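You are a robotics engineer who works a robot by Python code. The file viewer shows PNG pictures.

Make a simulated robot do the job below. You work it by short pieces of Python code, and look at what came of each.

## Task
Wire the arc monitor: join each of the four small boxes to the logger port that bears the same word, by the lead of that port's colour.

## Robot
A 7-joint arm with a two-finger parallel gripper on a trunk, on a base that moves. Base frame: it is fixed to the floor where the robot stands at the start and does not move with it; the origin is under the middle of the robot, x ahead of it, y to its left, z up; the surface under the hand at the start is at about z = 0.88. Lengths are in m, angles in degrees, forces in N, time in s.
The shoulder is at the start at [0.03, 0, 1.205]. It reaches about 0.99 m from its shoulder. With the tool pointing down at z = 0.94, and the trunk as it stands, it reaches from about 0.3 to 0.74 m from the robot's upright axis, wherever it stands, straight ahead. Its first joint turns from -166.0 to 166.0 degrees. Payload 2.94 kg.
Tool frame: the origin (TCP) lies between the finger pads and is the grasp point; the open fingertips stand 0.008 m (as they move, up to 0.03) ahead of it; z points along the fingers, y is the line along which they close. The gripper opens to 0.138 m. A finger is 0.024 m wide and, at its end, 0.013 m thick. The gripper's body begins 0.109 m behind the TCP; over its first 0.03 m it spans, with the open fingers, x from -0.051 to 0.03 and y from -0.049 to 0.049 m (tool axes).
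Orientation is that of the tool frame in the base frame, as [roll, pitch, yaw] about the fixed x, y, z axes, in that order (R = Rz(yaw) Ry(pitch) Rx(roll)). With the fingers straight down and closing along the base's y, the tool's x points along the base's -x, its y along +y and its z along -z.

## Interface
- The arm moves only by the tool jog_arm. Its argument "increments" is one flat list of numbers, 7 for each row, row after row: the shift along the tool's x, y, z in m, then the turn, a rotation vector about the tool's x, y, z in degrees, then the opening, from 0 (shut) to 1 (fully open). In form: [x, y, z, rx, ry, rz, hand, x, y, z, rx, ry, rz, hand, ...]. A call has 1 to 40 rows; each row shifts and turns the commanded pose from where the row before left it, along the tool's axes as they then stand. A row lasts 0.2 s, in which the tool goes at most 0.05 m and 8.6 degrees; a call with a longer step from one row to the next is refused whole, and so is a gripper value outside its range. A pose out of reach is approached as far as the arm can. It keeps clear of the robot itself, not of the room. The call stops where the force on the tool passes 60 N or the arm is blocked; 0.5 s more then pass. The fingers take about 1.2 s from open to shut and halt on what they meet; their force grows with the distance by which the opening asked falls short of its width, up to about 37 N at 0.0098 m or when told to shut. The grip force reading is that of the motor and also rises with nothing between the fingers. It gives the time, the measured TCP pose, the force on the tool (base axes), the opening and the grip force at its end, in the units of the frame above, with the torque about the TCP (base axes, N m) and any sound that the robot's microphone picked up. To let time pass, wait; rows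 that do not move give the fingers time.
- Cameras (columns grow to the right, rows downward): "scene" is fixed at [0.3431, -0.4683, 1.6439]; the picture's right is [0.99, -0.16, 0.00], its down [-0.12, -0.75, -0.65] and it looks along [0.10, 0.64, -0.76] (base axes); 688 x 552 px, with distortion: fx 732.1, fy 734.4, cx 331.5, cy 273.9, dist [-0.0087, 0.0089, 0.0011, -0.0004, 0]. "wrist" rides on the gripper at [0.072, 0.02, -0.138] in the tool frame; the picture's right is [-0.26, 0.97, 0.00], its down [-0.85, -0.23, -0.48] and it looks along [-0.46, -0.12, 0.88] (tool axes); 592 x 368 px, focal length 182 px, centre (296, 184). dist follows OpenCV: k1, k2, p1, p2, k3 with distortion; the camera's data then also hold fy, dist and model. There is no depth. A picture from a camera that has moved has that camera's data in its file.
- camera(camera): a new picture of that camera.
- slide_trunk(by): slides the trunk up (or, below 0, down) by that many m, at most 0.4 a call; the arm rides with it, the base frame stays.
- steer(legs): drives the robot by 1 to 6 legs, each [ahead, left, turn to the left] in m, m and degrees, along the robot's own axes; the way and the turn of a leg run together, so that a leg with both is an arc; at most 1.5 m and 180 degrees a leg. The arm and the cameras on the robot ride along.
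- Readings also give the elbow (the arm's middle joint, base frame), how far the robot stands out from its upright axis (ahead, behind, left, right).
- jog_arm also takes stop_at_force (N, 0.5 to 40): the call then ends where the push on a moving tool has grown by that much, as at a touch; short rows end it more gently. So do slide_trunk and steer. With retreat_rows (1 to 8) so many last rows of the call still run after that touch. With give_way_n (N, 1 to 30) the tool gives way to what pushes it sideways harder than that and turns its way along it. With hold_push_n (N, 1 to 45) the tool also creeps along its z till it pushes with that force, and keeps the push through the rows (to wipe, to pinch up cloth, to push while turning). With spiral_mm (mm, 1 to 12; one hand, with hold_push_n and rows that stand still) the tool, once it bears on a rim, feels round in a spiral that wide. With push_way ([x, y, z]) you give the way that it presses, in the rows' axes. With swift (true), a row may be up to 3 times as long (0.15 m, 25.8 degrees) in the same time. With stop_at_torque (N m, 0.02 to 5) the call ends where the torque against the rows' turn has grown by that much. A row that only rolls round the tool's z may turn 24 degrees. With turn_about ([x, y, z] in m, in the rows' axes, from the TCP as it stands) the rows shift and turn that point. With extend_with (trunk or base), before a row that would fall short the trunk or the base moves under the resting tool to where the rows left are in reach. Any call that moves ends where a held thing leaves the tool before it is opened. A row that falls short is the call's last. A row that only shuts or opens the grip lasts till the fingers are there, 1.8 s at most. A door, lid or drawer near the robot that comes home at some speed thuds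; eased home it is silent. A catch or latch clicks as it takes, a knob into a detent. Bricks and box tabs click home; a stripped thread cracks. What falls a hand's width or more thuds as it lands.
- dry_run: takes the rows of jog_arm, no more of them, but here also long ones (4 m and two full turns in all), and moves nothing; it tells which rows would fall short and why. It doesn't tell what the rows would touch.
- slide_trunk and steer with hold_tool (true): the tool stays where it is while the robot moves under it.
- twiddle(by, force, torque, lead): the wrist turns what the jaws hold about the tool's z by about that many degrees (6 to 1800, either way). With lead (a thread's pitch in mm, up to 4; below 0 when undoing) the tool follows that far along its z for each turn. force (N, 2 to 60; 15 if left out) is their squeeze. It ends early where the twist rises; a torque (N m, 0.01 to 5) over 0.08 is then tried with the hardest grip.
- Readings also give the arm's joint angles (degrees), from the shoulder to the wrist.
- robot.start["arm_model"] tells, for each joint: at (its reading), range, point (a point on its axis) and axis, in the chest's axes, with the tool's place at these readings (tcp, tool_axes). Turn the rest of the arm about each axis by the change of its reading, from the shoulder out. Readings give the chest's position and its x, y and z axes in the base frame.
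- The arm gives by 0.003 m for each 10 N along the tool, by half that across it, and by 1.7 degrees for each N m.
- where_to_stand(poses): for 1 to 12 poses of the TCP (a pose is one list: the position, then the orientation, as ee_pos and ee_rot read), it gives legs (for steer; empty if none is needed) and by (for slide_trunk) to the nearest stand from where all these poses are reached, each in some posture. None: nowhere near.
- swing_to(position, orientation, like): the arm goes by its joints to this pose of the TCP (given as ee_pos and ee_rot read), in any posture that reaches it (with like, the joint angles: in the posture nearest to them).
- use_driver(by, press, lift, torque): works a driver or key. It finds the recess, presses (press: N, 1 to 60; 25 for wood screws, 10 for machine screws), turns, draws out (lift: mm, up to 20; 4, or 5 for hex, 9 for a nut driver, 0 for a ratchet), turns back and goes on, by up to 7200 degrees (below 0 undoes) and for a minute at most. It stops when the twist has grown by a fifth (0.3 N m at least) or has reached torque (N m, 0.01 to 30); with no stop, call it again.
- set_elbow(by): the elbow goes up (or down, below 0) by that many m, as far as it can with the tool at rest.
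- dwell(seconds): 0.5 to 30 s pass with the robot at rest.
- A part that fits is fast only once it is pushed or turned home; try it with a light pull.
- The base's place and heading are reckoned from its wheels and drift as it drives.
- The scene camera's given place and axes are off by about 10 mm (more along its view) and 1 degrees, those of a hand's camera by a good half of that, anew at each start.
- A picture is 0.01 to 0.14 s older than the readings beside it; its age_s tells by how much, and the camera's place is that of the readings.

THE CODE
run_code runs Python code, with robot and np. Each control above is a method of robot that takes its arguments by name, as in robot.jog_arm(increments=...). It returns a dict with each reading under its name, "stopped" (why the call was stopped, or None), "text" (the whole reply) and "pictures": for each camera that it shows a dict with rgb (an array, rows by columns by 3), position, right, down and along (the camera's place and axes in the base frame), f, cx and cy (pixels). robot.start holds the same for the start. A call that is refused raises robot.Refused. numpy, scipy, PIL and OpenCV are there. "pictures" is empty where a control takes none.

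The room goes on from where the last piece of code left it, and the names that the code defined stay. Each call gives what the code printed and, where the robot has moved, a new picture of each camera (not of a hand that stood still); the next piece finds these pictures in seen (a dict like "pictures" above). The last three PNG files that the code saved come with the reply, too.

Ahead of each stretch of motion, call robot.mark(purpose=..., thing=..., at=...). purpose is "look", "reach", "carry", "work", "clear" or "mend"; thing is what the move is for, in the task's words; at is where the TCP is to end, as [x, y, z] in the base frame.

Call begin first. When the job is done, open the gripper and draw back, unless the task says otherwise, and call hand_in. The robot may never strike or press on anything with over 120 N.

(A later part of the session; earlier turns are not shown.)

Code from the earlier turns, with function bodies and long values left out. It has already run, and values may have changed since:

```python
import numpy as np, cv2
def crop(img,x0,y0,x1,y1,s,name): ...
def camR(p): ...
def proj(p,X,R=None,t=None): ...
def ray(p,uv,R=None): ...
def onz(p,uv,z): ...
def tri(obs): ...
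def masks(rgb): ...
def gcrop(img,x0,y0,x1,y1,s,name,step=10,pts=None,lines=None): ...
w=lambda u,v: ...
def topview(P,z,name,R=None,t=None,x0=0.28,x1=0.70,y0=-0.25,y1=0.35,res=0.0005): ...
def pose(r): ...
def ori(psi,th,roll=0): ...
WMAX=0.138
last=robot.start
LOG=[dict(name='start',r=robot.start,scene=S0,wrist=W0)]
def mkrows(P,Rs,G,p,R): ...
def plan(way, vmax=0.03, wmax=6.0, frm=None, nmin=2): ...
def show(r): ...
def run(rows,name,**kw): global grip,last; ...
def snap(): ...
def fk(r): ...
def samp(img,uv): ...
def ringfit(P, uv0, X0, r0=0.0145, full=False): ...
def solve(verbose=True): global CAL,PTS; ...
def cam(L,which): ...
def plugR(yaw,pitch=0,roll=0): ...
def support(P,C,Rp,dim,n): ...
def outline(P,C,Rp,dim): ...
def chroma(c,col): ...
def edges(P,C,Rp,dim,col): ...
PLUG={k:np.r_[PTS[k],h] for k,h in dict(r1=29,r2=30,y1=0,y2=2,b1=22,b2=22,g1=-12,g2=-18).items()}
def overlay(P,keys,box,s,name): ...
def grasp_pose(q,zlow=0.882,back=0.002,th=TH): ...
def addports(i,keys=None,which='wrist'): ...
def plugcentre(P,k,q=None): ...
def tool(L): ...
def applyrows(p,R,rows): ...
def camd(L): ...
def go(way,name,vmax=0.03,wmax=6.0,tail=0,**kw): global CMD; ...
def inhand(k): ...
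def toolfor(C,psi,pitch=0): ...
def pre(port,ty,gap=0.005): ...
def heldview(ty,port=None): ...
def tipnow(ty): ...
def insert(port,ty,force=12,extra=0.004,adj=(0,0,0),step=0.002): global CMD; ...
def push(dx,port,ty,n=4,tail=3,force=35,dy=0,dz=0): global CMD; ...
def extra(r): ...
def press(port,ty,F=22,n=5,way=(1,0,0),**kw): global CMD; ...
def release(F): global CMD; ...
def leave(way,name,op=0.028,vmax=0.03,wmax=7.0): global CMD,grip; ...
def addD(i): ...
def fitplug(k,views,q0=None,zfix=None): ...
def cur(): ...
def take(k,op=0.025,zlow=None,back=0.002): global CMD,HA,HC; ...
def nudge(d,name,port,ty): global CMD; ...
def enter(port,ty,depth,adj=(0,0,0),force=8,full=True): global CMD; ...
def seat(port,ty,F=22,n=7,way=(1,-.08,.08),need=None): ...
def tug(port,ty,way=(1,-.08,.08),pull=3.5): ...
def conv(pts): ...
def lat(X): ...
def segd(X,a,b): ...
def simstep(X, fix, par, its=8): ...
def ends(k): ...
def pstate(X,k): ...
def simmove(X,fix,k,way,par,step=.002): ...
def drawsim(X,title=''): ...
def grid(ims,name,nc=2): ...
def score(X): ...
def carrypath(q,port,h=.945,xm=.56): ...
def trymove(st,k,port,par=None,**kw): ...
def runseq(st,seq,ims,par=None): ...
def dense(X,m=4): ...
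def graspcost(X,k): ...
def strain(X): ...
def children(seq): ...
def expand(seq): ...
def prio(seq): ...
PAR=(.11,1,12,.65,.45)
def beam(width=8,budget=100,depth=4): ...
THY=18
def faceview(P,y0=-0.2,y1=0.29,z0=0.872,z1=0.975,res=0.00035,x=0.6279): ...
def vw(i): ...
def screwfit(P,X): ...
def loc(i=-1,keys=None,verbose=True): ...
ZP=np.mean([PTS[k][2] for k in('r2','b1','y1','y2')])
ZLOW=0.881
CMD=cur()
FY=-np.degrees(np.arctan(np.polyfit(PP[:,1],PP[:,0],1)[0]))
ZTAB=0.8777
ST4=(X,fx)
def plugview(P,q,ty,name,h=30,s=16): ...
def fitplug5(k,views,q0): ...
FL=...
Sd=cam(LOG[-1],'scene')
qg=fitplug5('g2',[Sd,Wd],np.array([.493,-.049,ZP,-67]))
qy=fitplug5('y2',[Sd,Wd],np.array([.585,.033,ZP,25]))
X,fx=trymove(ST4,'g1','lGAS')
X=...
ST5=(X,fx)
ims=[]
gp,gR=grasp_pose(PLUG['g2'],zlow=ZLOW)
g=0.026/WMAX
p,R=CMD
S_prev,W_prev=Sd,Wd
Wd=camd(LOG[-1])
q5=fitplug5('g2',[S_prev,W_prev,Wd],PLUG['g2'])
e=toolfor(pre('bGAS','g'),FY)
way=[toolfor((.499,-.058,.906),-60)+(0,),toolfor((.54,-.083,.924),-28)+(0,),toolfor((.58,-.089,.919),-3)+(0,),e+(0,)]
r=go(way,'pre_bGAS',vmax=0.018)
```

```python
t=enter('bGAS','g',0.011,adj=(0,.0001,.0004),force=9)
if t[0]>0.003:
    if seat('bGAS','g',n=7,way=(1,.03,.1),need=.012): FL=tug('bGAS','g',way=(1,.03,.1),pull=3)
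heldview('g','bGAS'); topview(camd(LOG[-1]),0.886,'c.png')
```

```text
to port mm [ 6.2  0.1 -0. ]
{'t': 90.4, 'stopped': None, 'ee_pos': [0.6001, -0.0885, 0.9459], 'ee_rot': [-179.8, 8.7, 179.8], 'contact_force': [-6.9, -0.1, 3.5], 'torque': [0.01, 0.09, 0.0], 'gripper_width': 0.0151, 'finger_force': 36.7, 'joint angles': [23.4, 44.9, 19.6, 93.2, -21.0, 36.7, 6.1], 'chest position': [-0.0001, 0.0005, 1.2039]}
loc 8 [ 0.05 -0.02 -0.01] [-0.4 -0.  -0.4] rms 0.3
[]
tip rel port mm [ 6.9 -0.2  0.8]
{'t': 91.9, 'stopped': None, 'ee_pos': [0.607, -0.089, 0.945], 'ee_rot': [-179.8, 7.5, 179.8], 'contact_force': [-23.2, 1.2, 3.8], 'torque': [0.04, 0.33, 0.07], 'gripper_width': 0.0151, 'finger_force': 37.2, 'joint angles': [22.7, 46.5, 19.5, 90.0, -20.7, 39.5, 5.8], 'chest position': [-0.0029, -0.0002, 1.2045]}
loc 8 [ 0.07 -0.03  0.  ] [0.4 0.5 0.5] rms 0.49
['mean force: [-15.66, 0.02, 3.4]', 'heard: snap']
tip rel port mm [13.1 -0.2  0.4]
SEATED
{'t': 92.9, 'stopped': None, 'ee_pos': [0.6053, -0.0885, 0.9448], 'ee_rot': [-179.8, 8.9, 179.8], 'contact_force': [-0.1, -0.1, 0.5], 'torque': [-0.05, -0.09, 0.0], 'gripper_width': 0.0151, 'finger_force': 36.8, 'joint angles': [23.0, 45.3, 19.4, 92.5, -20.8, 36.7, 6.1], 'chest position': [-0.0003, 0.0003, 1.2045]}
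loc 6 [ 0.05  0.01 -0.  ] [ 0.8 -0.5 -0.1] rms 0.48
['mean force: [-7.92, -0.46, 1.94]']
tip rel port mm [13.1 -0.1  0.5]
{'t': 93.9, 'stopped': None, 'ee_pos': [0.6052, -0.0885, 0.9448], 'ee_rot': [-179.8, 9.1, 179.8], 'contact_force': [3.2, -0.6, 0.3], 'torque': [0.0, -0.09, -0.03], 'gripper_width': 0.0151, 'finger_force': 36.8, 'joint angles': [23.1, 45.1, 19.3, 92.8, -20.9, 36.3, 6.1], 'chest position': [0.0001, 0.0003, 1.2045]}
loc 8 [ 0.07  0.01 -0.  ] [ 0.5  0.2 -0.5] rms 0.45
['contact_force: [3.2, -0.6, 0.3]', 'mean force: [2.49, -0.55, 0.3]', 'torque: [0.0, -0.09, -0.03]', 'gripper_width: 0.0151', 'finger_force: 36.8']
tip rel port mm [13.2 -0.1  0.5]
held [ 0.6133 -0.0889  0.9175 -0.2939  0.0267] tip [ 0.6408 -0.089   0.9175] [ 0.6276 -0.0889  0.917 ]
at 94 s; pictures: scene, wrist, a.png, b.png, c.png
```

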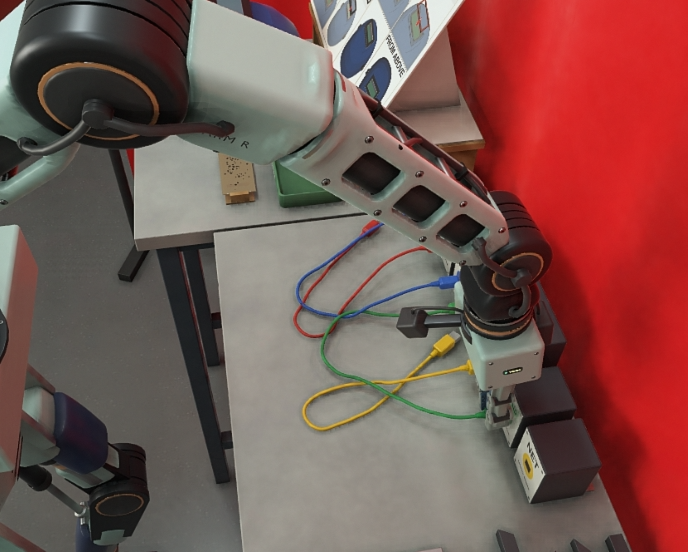

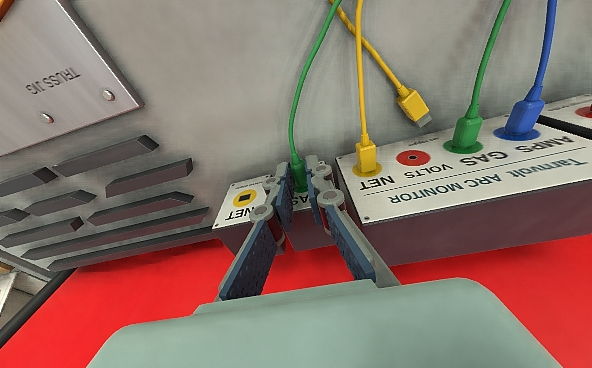

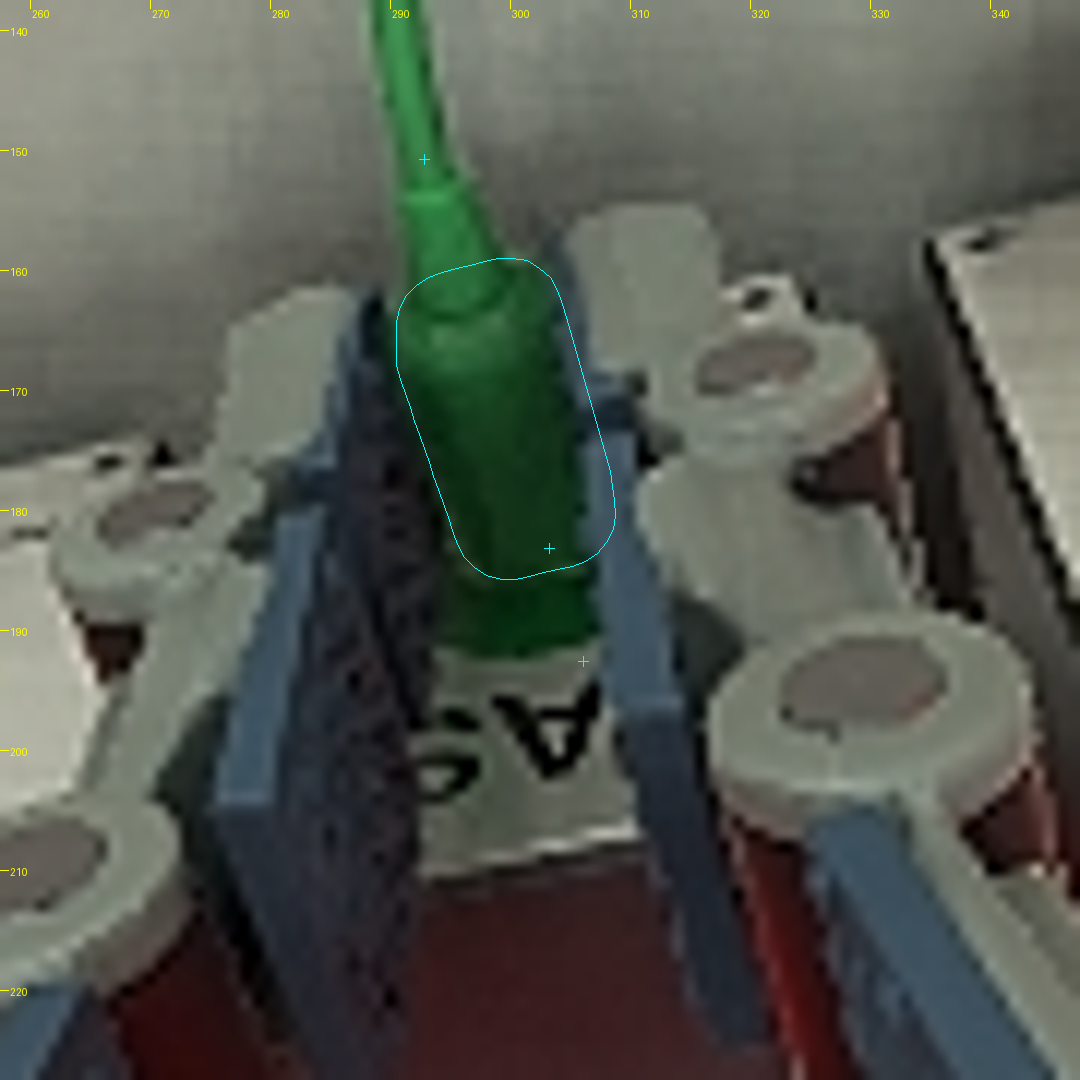

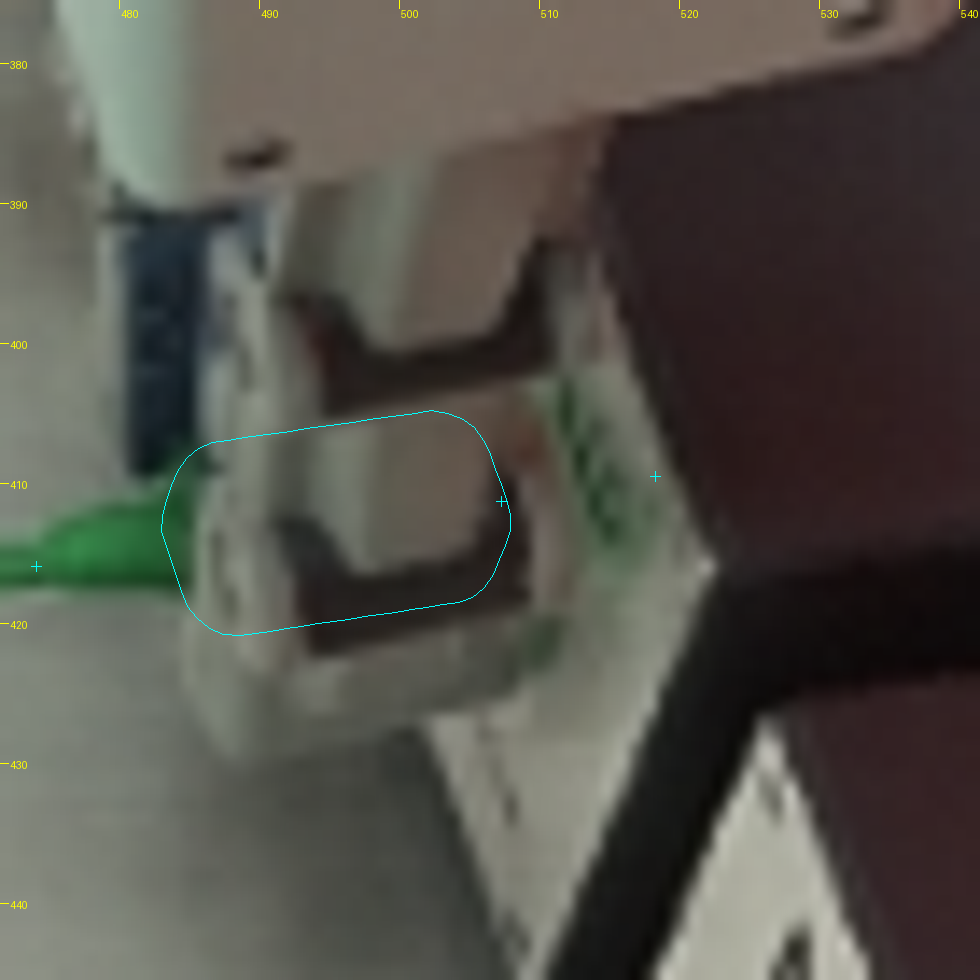

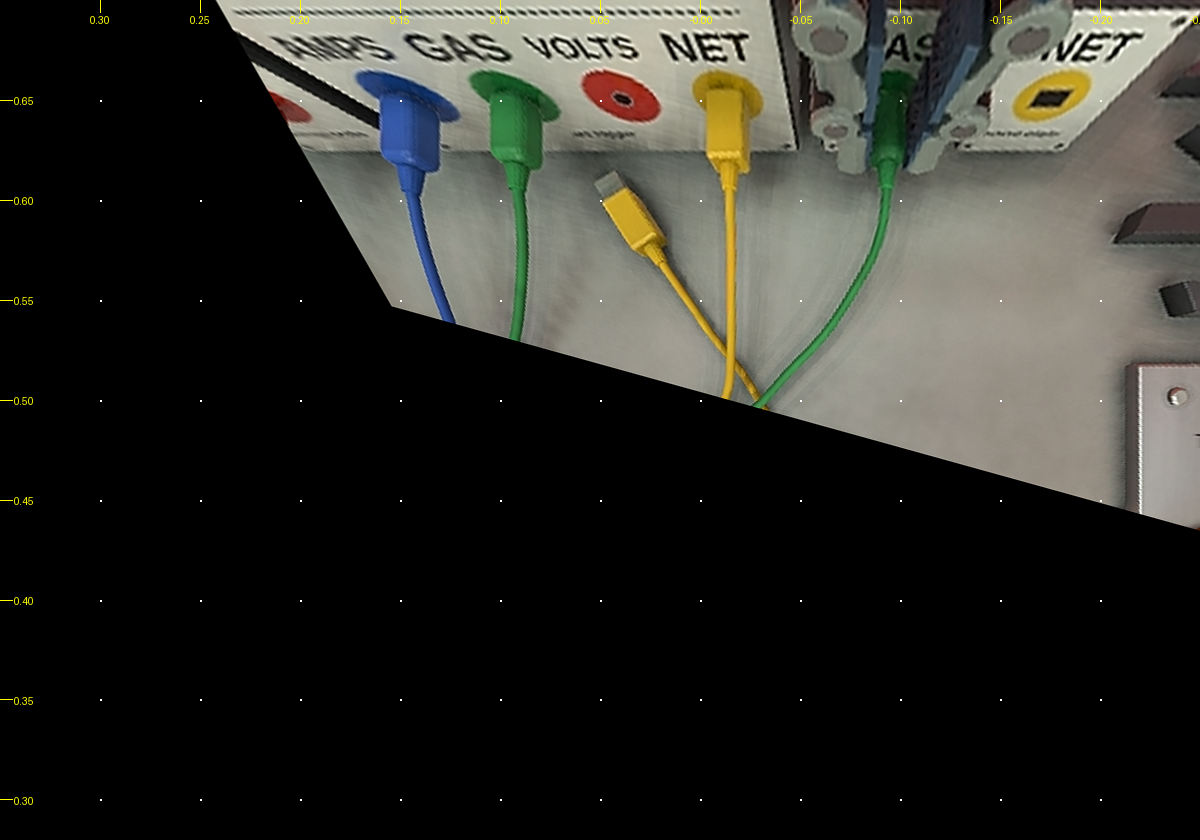

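```python
Sd=cam(LOG[-1],'scene'); Wd=camd(LOG[-1])
qy=fitplug5('y2',[Sd,Wd],np.array([.588,.033,ZP,32])); PLUG['y2']=np.r_[qy[:2],0.8863,qy[3]]
release(FL)
gp,gR=grasp_pose(PLUG['y2'],zlow=ZLOW,back=.0035,th=THY); g=0.025/WMAX; p,R=CMD
way=[(p+[-.02,.016,.036],ori(5,11),g),(gp+[.001,-.012,.055],ori(28,17),g),(gp+[0,0,.018],gR,g)]
print(robot.dry_run(increments=plan(way,frm=CMD))['text'])
robot.mark(purpose='reach',thing='yellow lead, second plug',at=gp.tolist())
S_prev,W_prev=Sd,Wd
r=leave(way,'pre_y2',op=0.025,vmax=0.02)
Wd=camd(LOG[-1]); q5=fitplug5('y2',[S_prev,W_prev,Wd],PLUG['y2']); plugview(Wd,q5,'y','a.png',h=60,s=8)
```

```text
y2 [ 0.5882  0.0325  0.8861 32.3624 -0.4205  0.1266  0.1139] 0.17
every row is in reach
{'t': 97.2, 'stopped': None, 'ee_pos': [0.5767, 0.0249, 0.9311], 'ee_rot': [180.0, 17.9, -147.4], 'contact_force': [0.3, 0.0, 0.1], 'torque': [0.02, 0.03, 0.0], 'gripper_width': 0.0247, 'finger_force': 0.1, 'joint angles': [25.7, 43.4, 29.8, 107.0, -25.9, 21.0, -14.9], 'chest position': [-0.0002, 0.0003, 1.2045]}
loc 15 [0.07 0.02 0.01] [ 0.3  0.5 -0.7] rms 0.46
[]
rows 13 at [0.5768 0.0251 0.9301] err mm [-0.7 -0.5 -1.1] deg [-0.01  0.13  0.2 ]
y2 [ 5.88000e-01  3.21000e-02  8.86800e-01  3.34893e+01 -4.04250e+00
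  1.56900e-01  1.77700e-01  2.61500e-01] 0.17
at 97 s; pictures: scene, wrist, a.png
```

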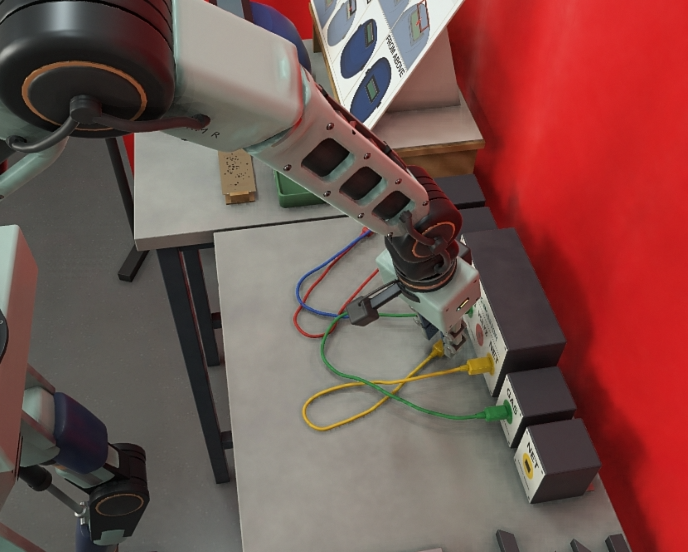

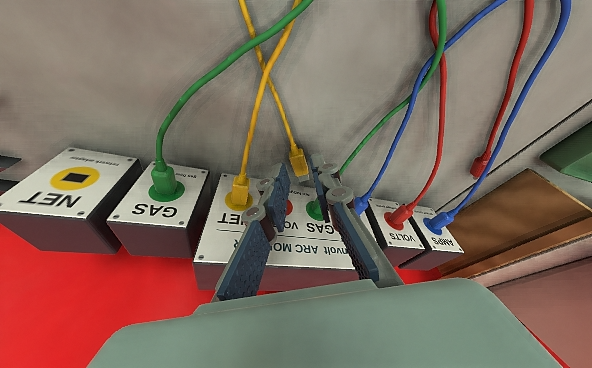

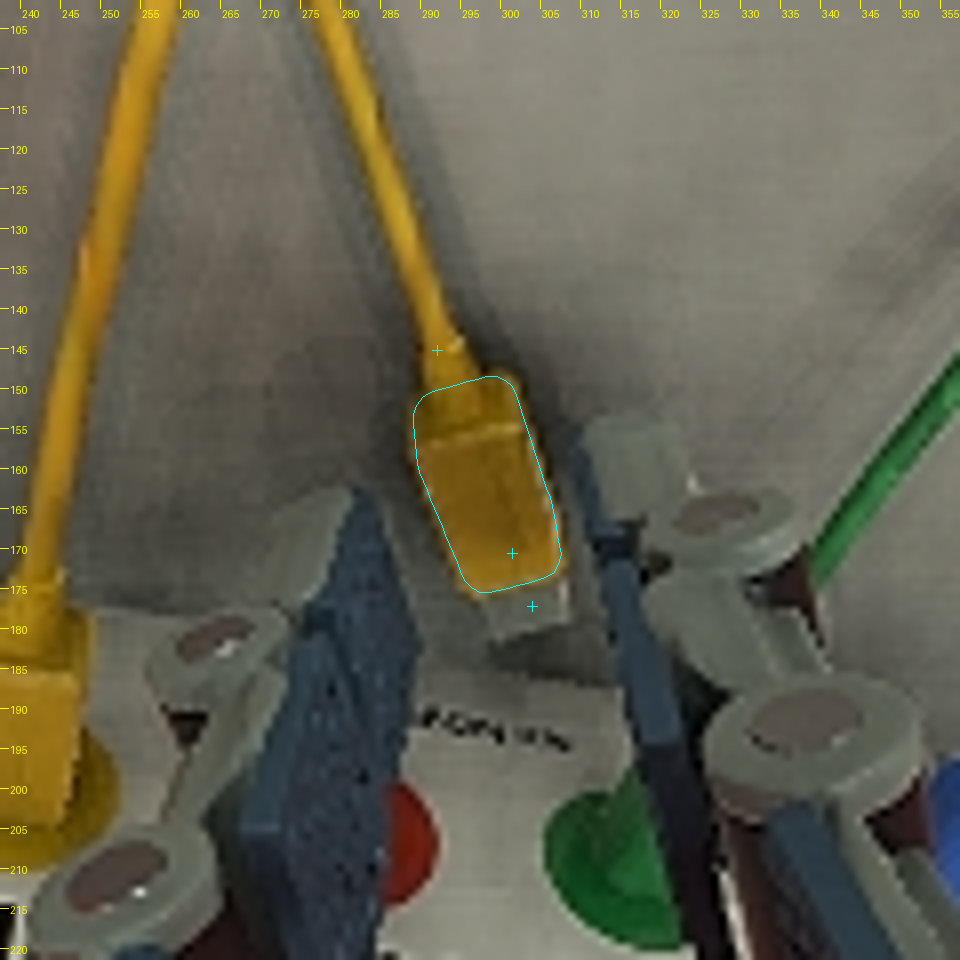

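```python
print(gp, cur())
```

```text
[0.57743585 0.02563351 0.9132399 ] (array([0.5767765 , 0.02512011, 0.93014565]), array([[-0.80228691, -0.53819411,  0.25823017],
       [-0.51190593,  0.84282019,  0.16615191],
       [-0.30706358,  0.00111194, -0.95168835]]))
at 97 s; pictures: none, as the robot has not moved
```

```python
robot.mark(purpose='reach',thing='the free end of the yellow lead',at=gp.tolist())
CMD=cur(); r=go([(gp,gR,0.024/WMAX)],'down_y2',vmax=.006,stop_at_force=6); extra(r)
HC,HA=inhand('y2'); heldview('y')
```

```text
{'t': 98.5, 'stopped': None, 'ee_pos': [0.5768, 0.0255, 0.9151], 'ee_rot': [180.0, 17.8, -147.5], 'contact_force': [-0.6, 0.0, -0.7], 'torque': [-0.01, 0.02, -0.01], 'gripper_width': 0.0247, 'finger_force': 0.1, 'joint angles': [24.4, 45.1, 28.2, 106.7, -26.6, 19.2, -14.4], 'chest position': [-0.0002, 0.0003, 1.2045]}
loc 16 [ 0.08 -0.    0.06] [-0.   0.3  0. ] rms 0.49
rows 5 at [0.5769 0.0254 0.9149] err mm [-0.6 -0.3  1.6] deg [0.01 0.15 0.18]
[]
in hand [-0.004  -0.0002  0.0313]
held [ 0.5881  0.0326  0.8863 32.5432  0.    ] tip [0.6096 0.0463 0.8863] None
at 99 s; pictures: scene, wrist, a.png, b.png
```

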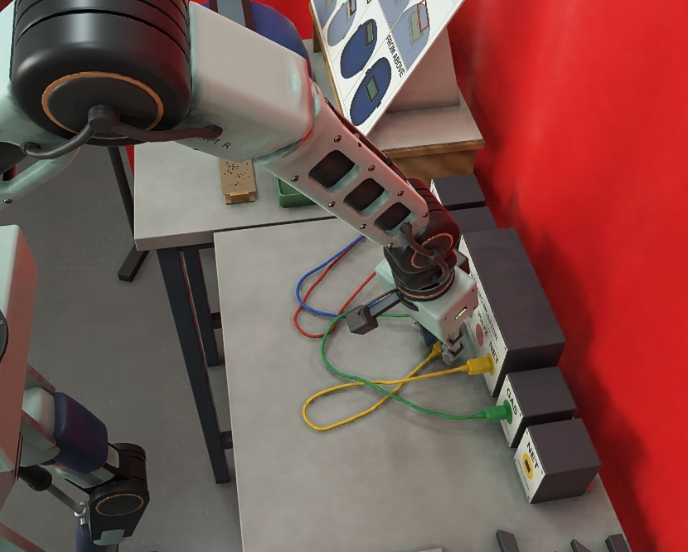

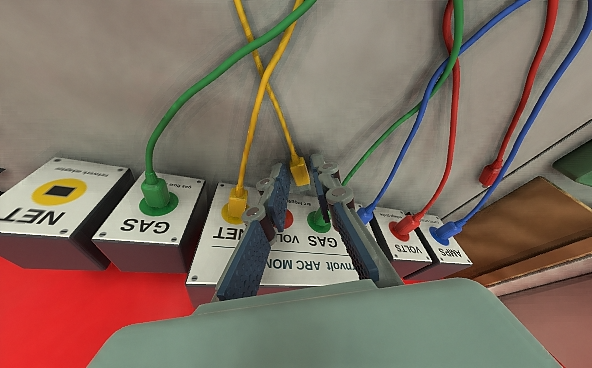

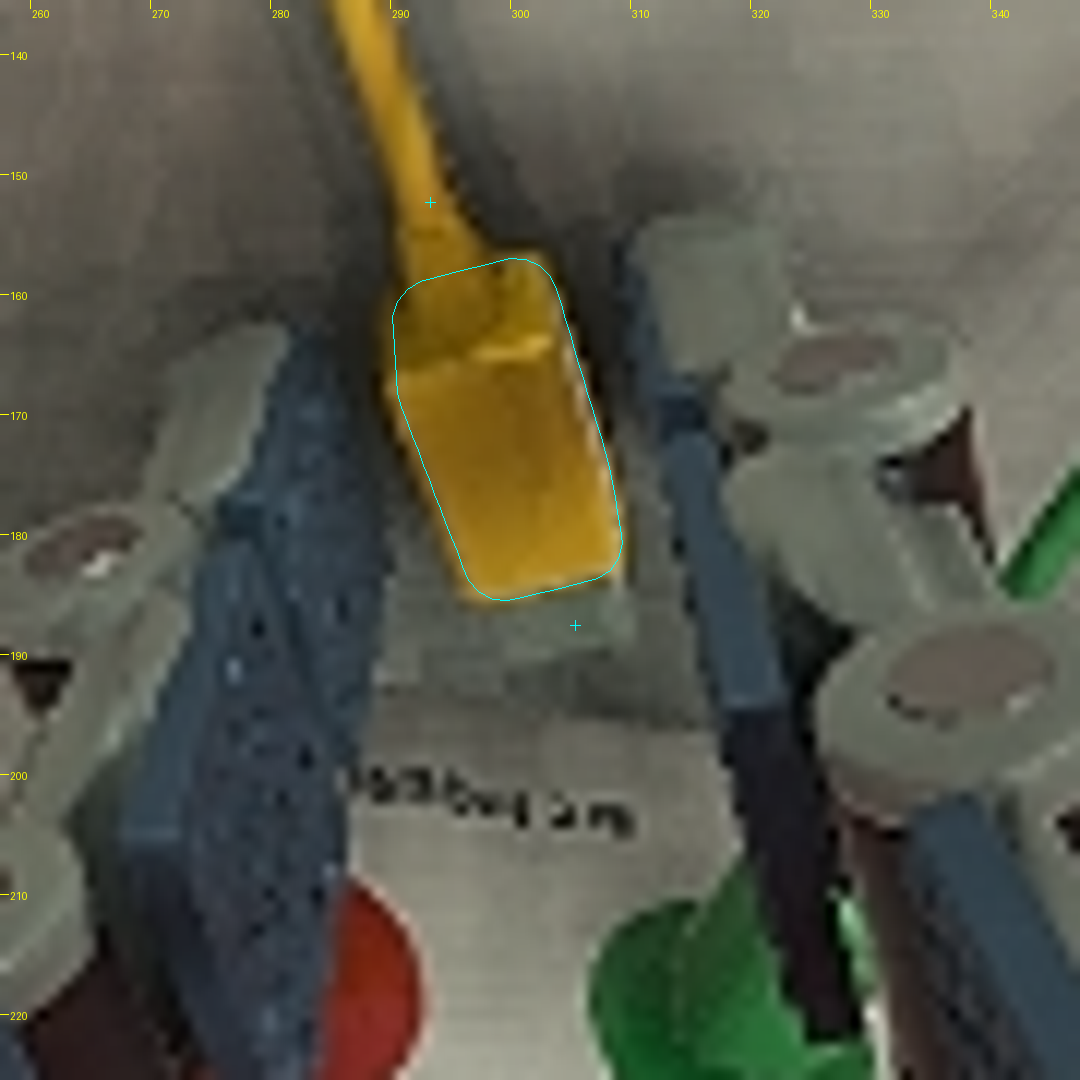

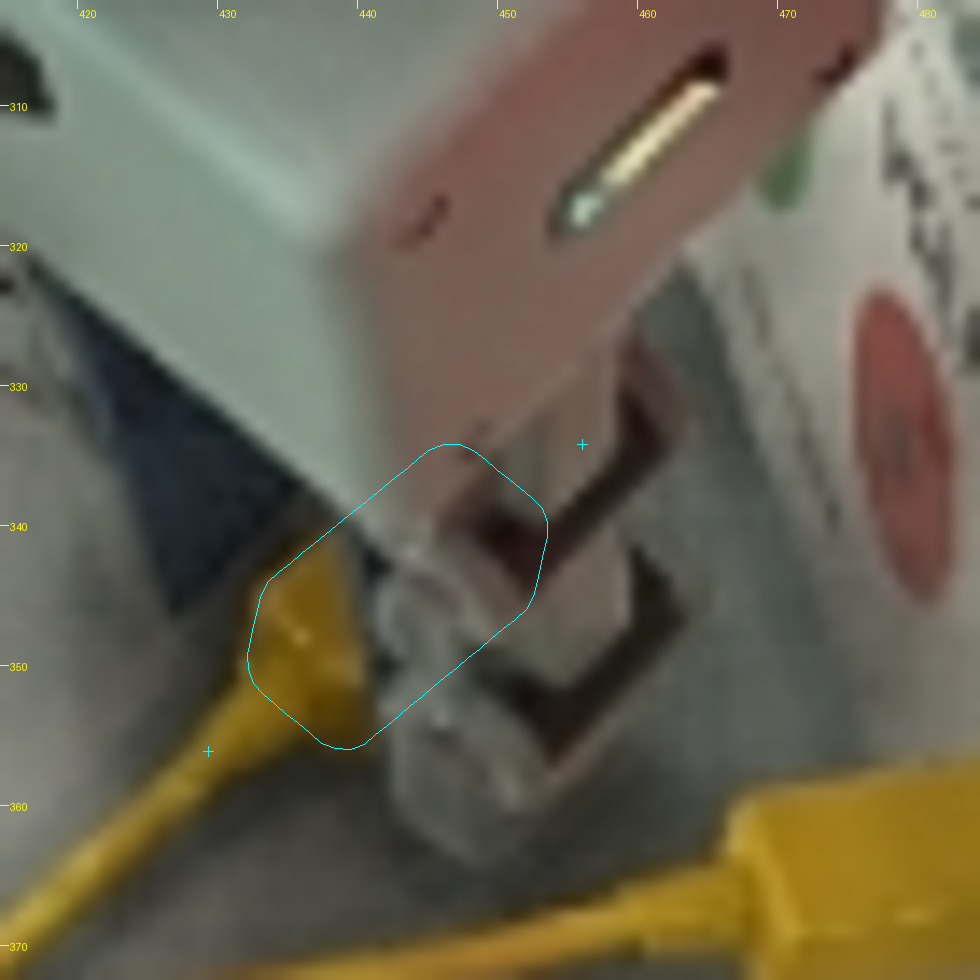

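```python
p,R=CMD
rows=mkrows([p+[.0003,.0002,-.0012]],[R],[0.024/WMAX],p,R)+[0.,0,0,0,0,0,0.]
r=run(rows,'grip_y2'); snap(); loc(); extra(r); CMD=applyrows(*CMD,rows)
print(cur()[0], CMD[0])
HC,HA=inhand('y2'); heldview('y')
```

```text
{'t': 99.4, 'stopped': None, 'ee_pos': [0.5774, 0.0262, 0.9127], 'ee_rot': [180.0, 17.8, -147.5], 'contact_force': [-0.1, 0.6, -0.4], 'torque': [0.02, 0.01, 0.01], 'gripper_width': 0.0154, 'finger_force': 36.6, 'joint angles': [24.3, 45.3, 28.0, 106.7, -26.7, 19.0, -14.4], 'chest position': [-0.0002, 0.0003, 1.2045]}
loc 16 [ 0.11 -0.01  0.02] [-0.3 -0.3 -0.2] rms 0.56
[]
[0.57717128 0.02516516 0.91260607] [0.57773585 0.02583351 0.9120399 ]
in hand [-0.0045  0.0002  0.0291]
held [5.88300e-01 3.23000e-02 8.86300e-01 3.25157e+01 0.00000e+00] tip [0.6098 0.046  0.8863] None
at 99 s; pictures: scene, wrist, a.png, b.png
```

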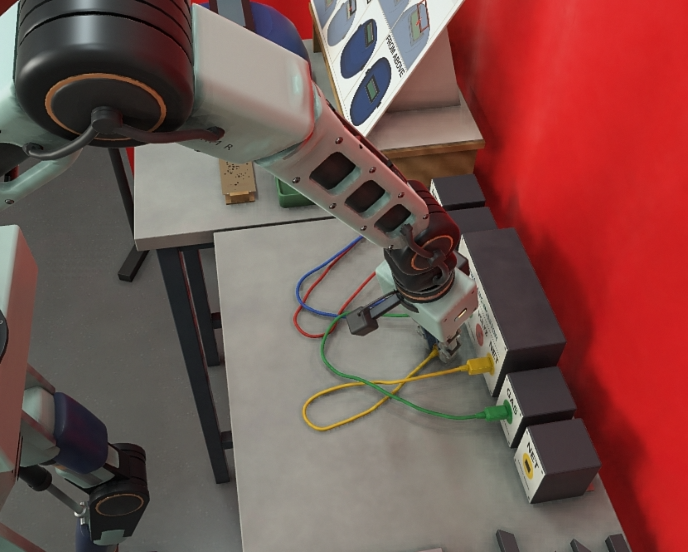

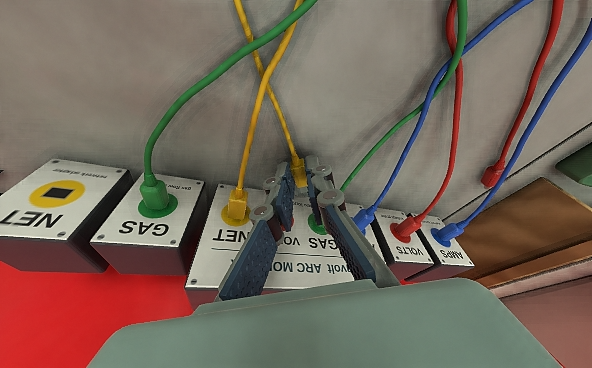

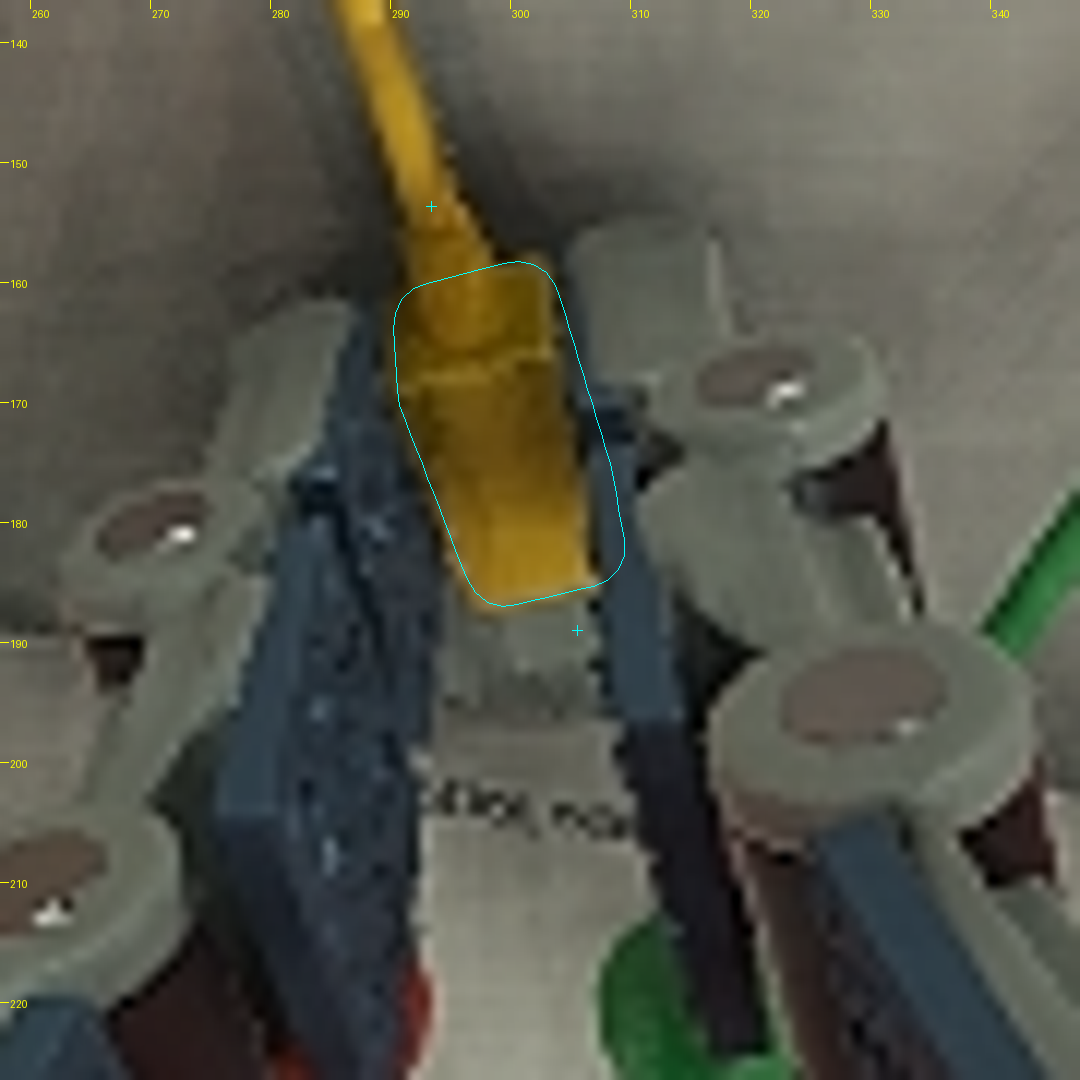

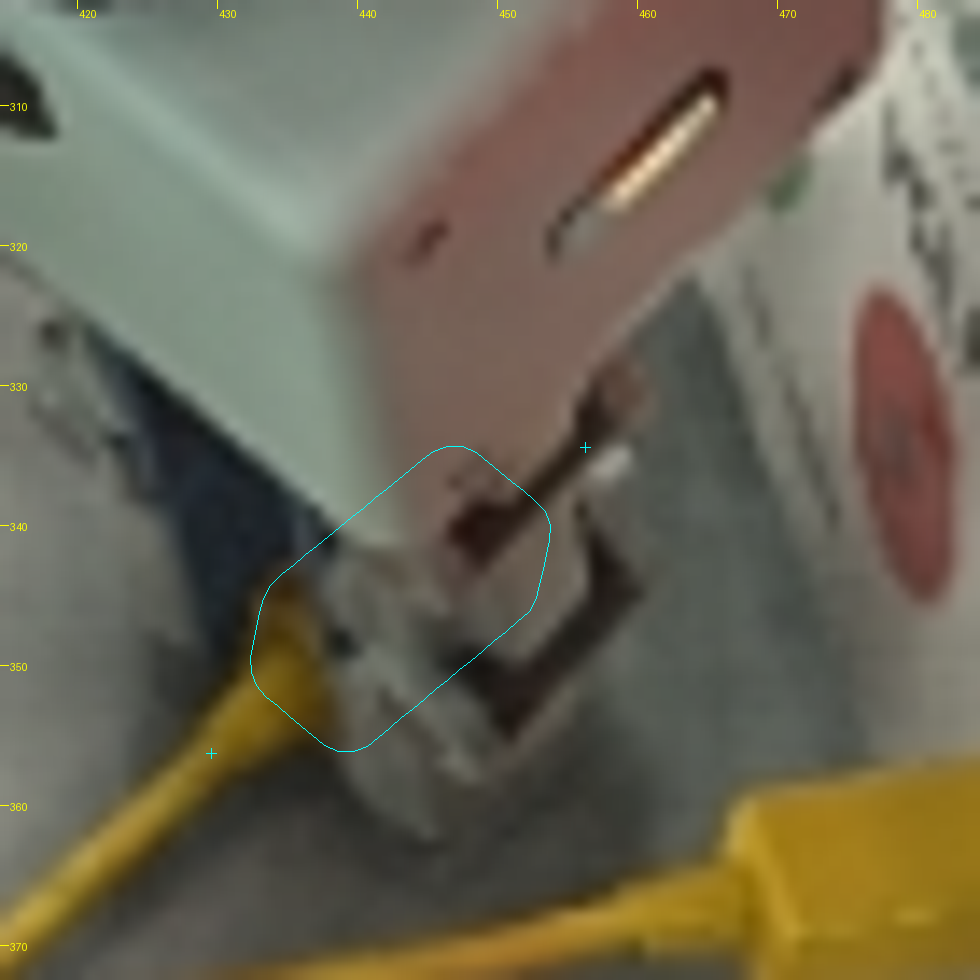

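```python
W=[((0.583,0.028,0.915),28),((0.572,-0.02,0.948),12),((0.568,-0.10,0.95),-6),((0.583,-0.153,0.922),-2),(pre('bNET','y'),FY)]
way=[(*toolfor(C,psi),0) for C,psi in W]
robot.mark(purpose='carry',thing='the yellow plug to the port of the NET box',at=way[-1][0].tolist())
r=go(way,'carry_y2',vmax=.022,wmax=6); extra(r); heldview('y','bNET')
```

```text
{'t': 102.7, 'stopped': None, 'ee_pos': [0.5829, -0.1577, 0.9435], 'ee_rot': [-179.8, 17.9, -179.6], 'contact_force': [0.1, 0.4, 0.2], 'torque': [-0.01, 0.04, 0.0], 'gripper_width': 0.0154, 'finger_force': 36.9, 'joint angles': [34.8, 41.5, 21.3, 103.1, -21.6, 21.7, -1.9], 'chest position': [-0.0002, 0.0003, 1.2045]}
loc 8 [ 0.14 -0.   -0.13] [ 0.2  0.4 -0.5] rms 0.56
rows 15 at [ 0.583  -0.1566  0.9434] err mm [-1.   0.4  0.1] deg [-0.04  0.    0.08]
[]
held [ 0.5963 -0.1566  0.9171  0.1803 -0.0042] tip [ 0.6218 -0.1565  0.9171] [ 0.6278 -0.1569  0.9169]
at 103 s; pictures: scene, wrist, a.png, b.png
```

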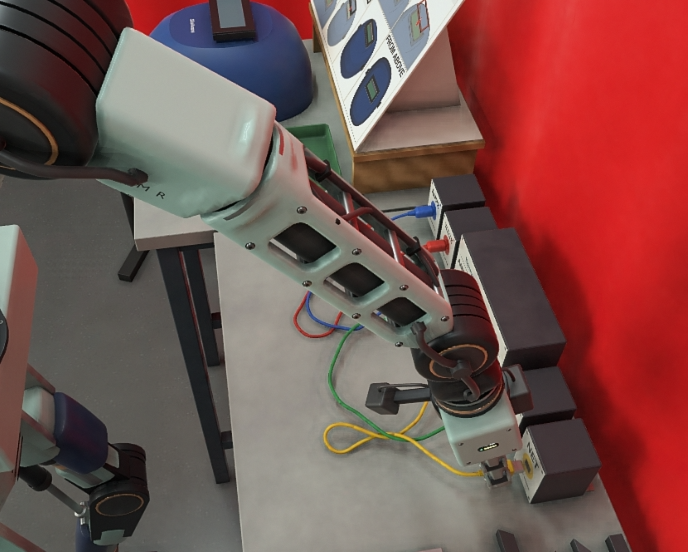

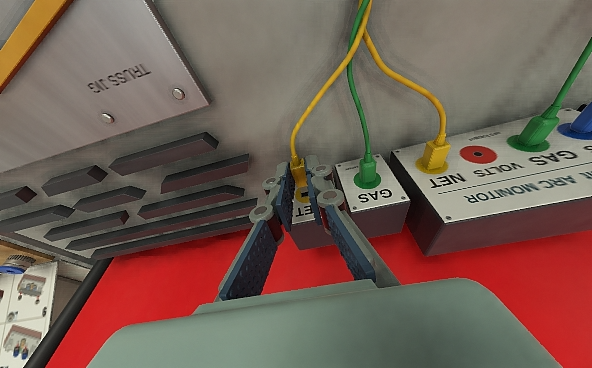

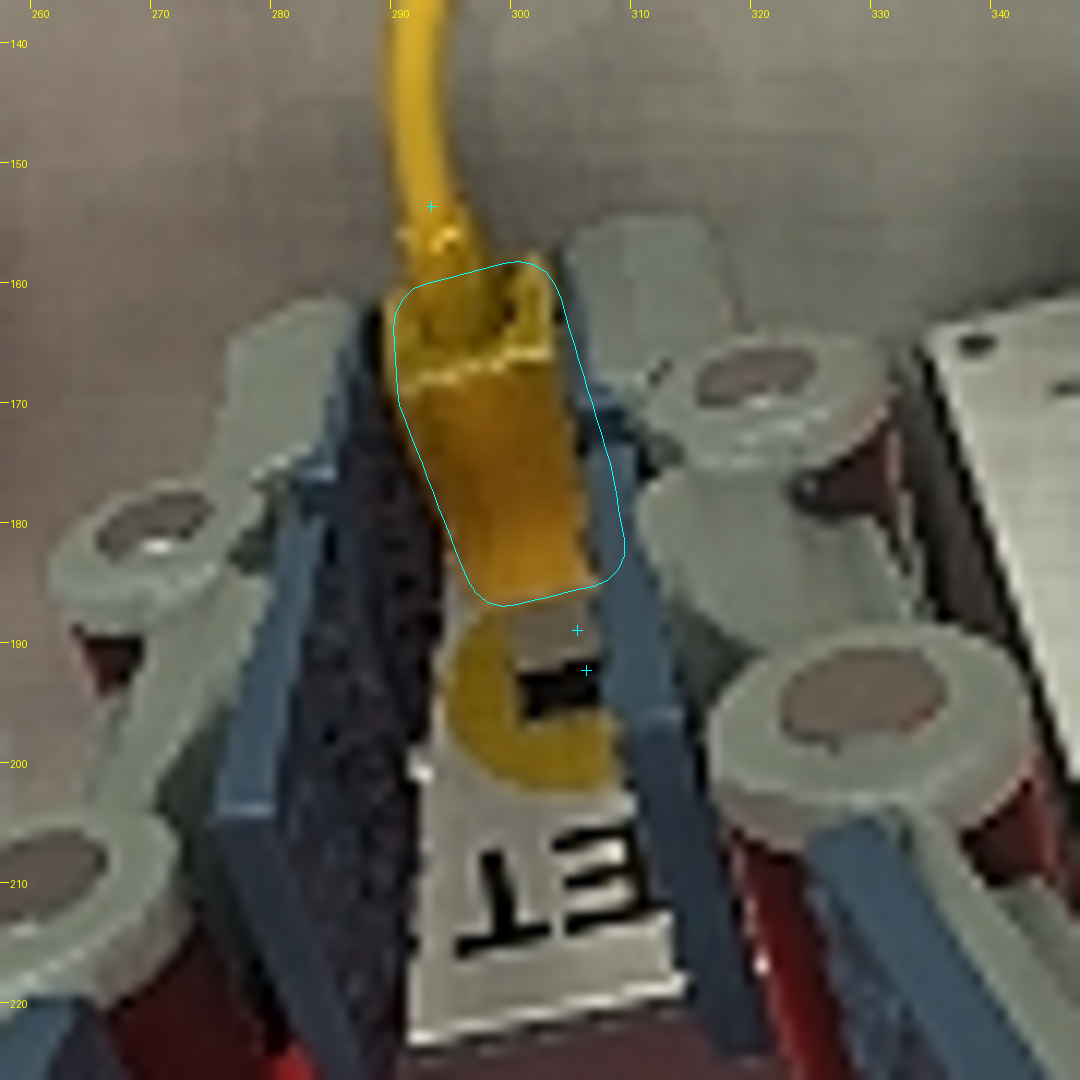

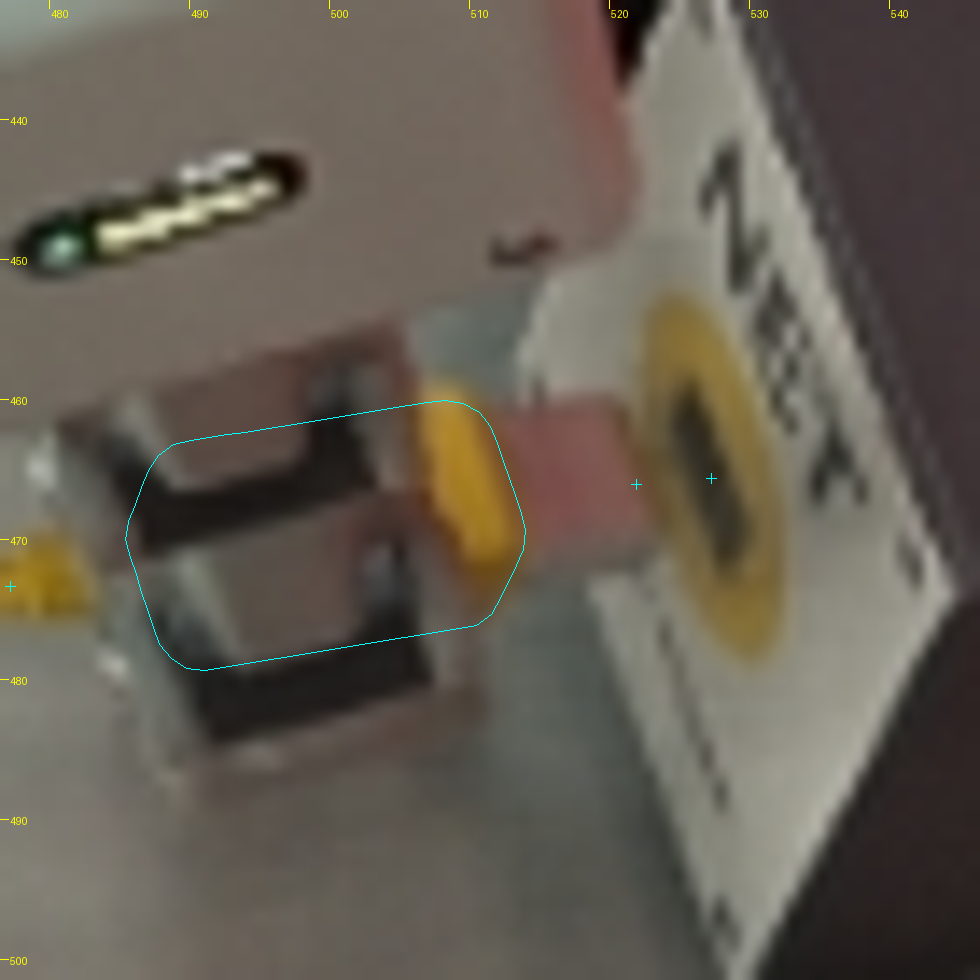

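```python
t=enter('bNET','y',0.009,adj=(0,.0001,0),force=9)
FL=None
if t[0]>.003:
    if seat('bNET','y',n=7,way=(1,.05,.08),need=.0095): FL=tug('bNET','y',way=(1,.05,.08))
print(FL); heldview('y','bNET')
```

```text
to port mm [ 6.  -0.3 -0.1]
{'t': 104.7, 'stopped': None, 'ee_pos': [0.5961, -0.1571, 0.944], 'ee_rot': [-179.8, 17.4, -179.7], 'contact_force': [-7.2, -0.6, 3.3], 'torque': [-0.01, 0.17, -0.01], 'gripper_width': 0.0154, 'finger_force': 36.9, 'joint angles': [33.7, 43.1, 21.2, 99.8, -21.4, 23.8, -1.9], 'chest position': [-0.0001, 0.0, 1.204]}
loc 9 [0.12 0.01 0.01] [-0.2 -0.4 -0.2] rms 0.58
[]
tip rel port mm [ 6.1  0.1 -0.2]
{'t': 106.2, 'stopped': None, 'ee_pos': [0.6007, -0.1574, 0.9449], 'ee_rot': [-180.0, 16.4, -179.7], 'contact_force': [-22.4, 1.0, 2.6], 'torque': [0.04, 0.44, 0.0], 'gripper_width': 0.0154, 'finger_force': 36.4, 'joint angles': [33.1, 44.3, 21.2, 97.0, -21.1, 26.6, -2.0], 'chest position': [-0.0022, -0.0009, 1.204]}
loc 8 [0.13 0.03 0.03] [ 0.9  0.5 -0. ] rms 0.68
['mean force: [-16.03, 0.32, 1.73]', 'heard: snap']
tip rel port mm [11.7  0.1 -0.3]
SEATED
{'t': 107.2, 'stopped': None, 'ee_pos': [0.6005, -0.157, 0.9443], 'ee_rot': [-179.7, 17.7, -179.7], 'contact_force': [-2.6, 0.5, 0.2], 'torque': [0.02, 0.07, -0.06], 'gripper_width': 0.0154, 'finger_force': 36.9, 'joint angles': [33.5, 43.4, 21.0, 99.1, -21.2, 23.8, -1.9], 'chest position': [-0.0005, -0.0004, 1.2049]}
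loc 8 [0.11 0.03 0.03] [ 0.4  0.5 -0.6] rms 0.73
['mean force: [-8.06, -0.03, 0.44]']
tip rel port mm [11.6  0.1 -0.1]
{'t': 108.2, 'stopped': None, 'ee_pos': [0.6002, -0.157, 0.944], 'ee_rot': [-179.8, 18.3, -179.7], 'contact_force': [5.3, 0.5, -0.8], 'torque': [0.0, -0.04, -0.05], 'gripper_width': 0.0154, 'finger_force': 36.7, 'joint angles': [33.7, 43.1, 21.0, 99.9, -21.3, 22.8, -2.0], 'chest position': [-0.0002, -0.0004, 1.2049]}
loc 6 [ 0.06  0.02 -0.  ] [ 0.8  0.5 -0.5] rms 0.91
['contact_force: [5.3, 0.5, -0.8]', 'mean force: [5.02, 0.2, -1.75]', 'torque: [0.0, -0.04, -0.05]', 'gripper_width: 0.0154', 'finger_force: 36.7']
tip rel port mm [11.3  0.   0.2]
[ 5.02  0.2  -1.75]
held [ 0.6136 -0.157   0.917   0.2293  0.3786] tip [ 0.6391 -0.1569  0.9171] [ 0.6278 -0.1569  0.9169]
at 108 s; pictures: scene, wrist, a.png, b.png
```

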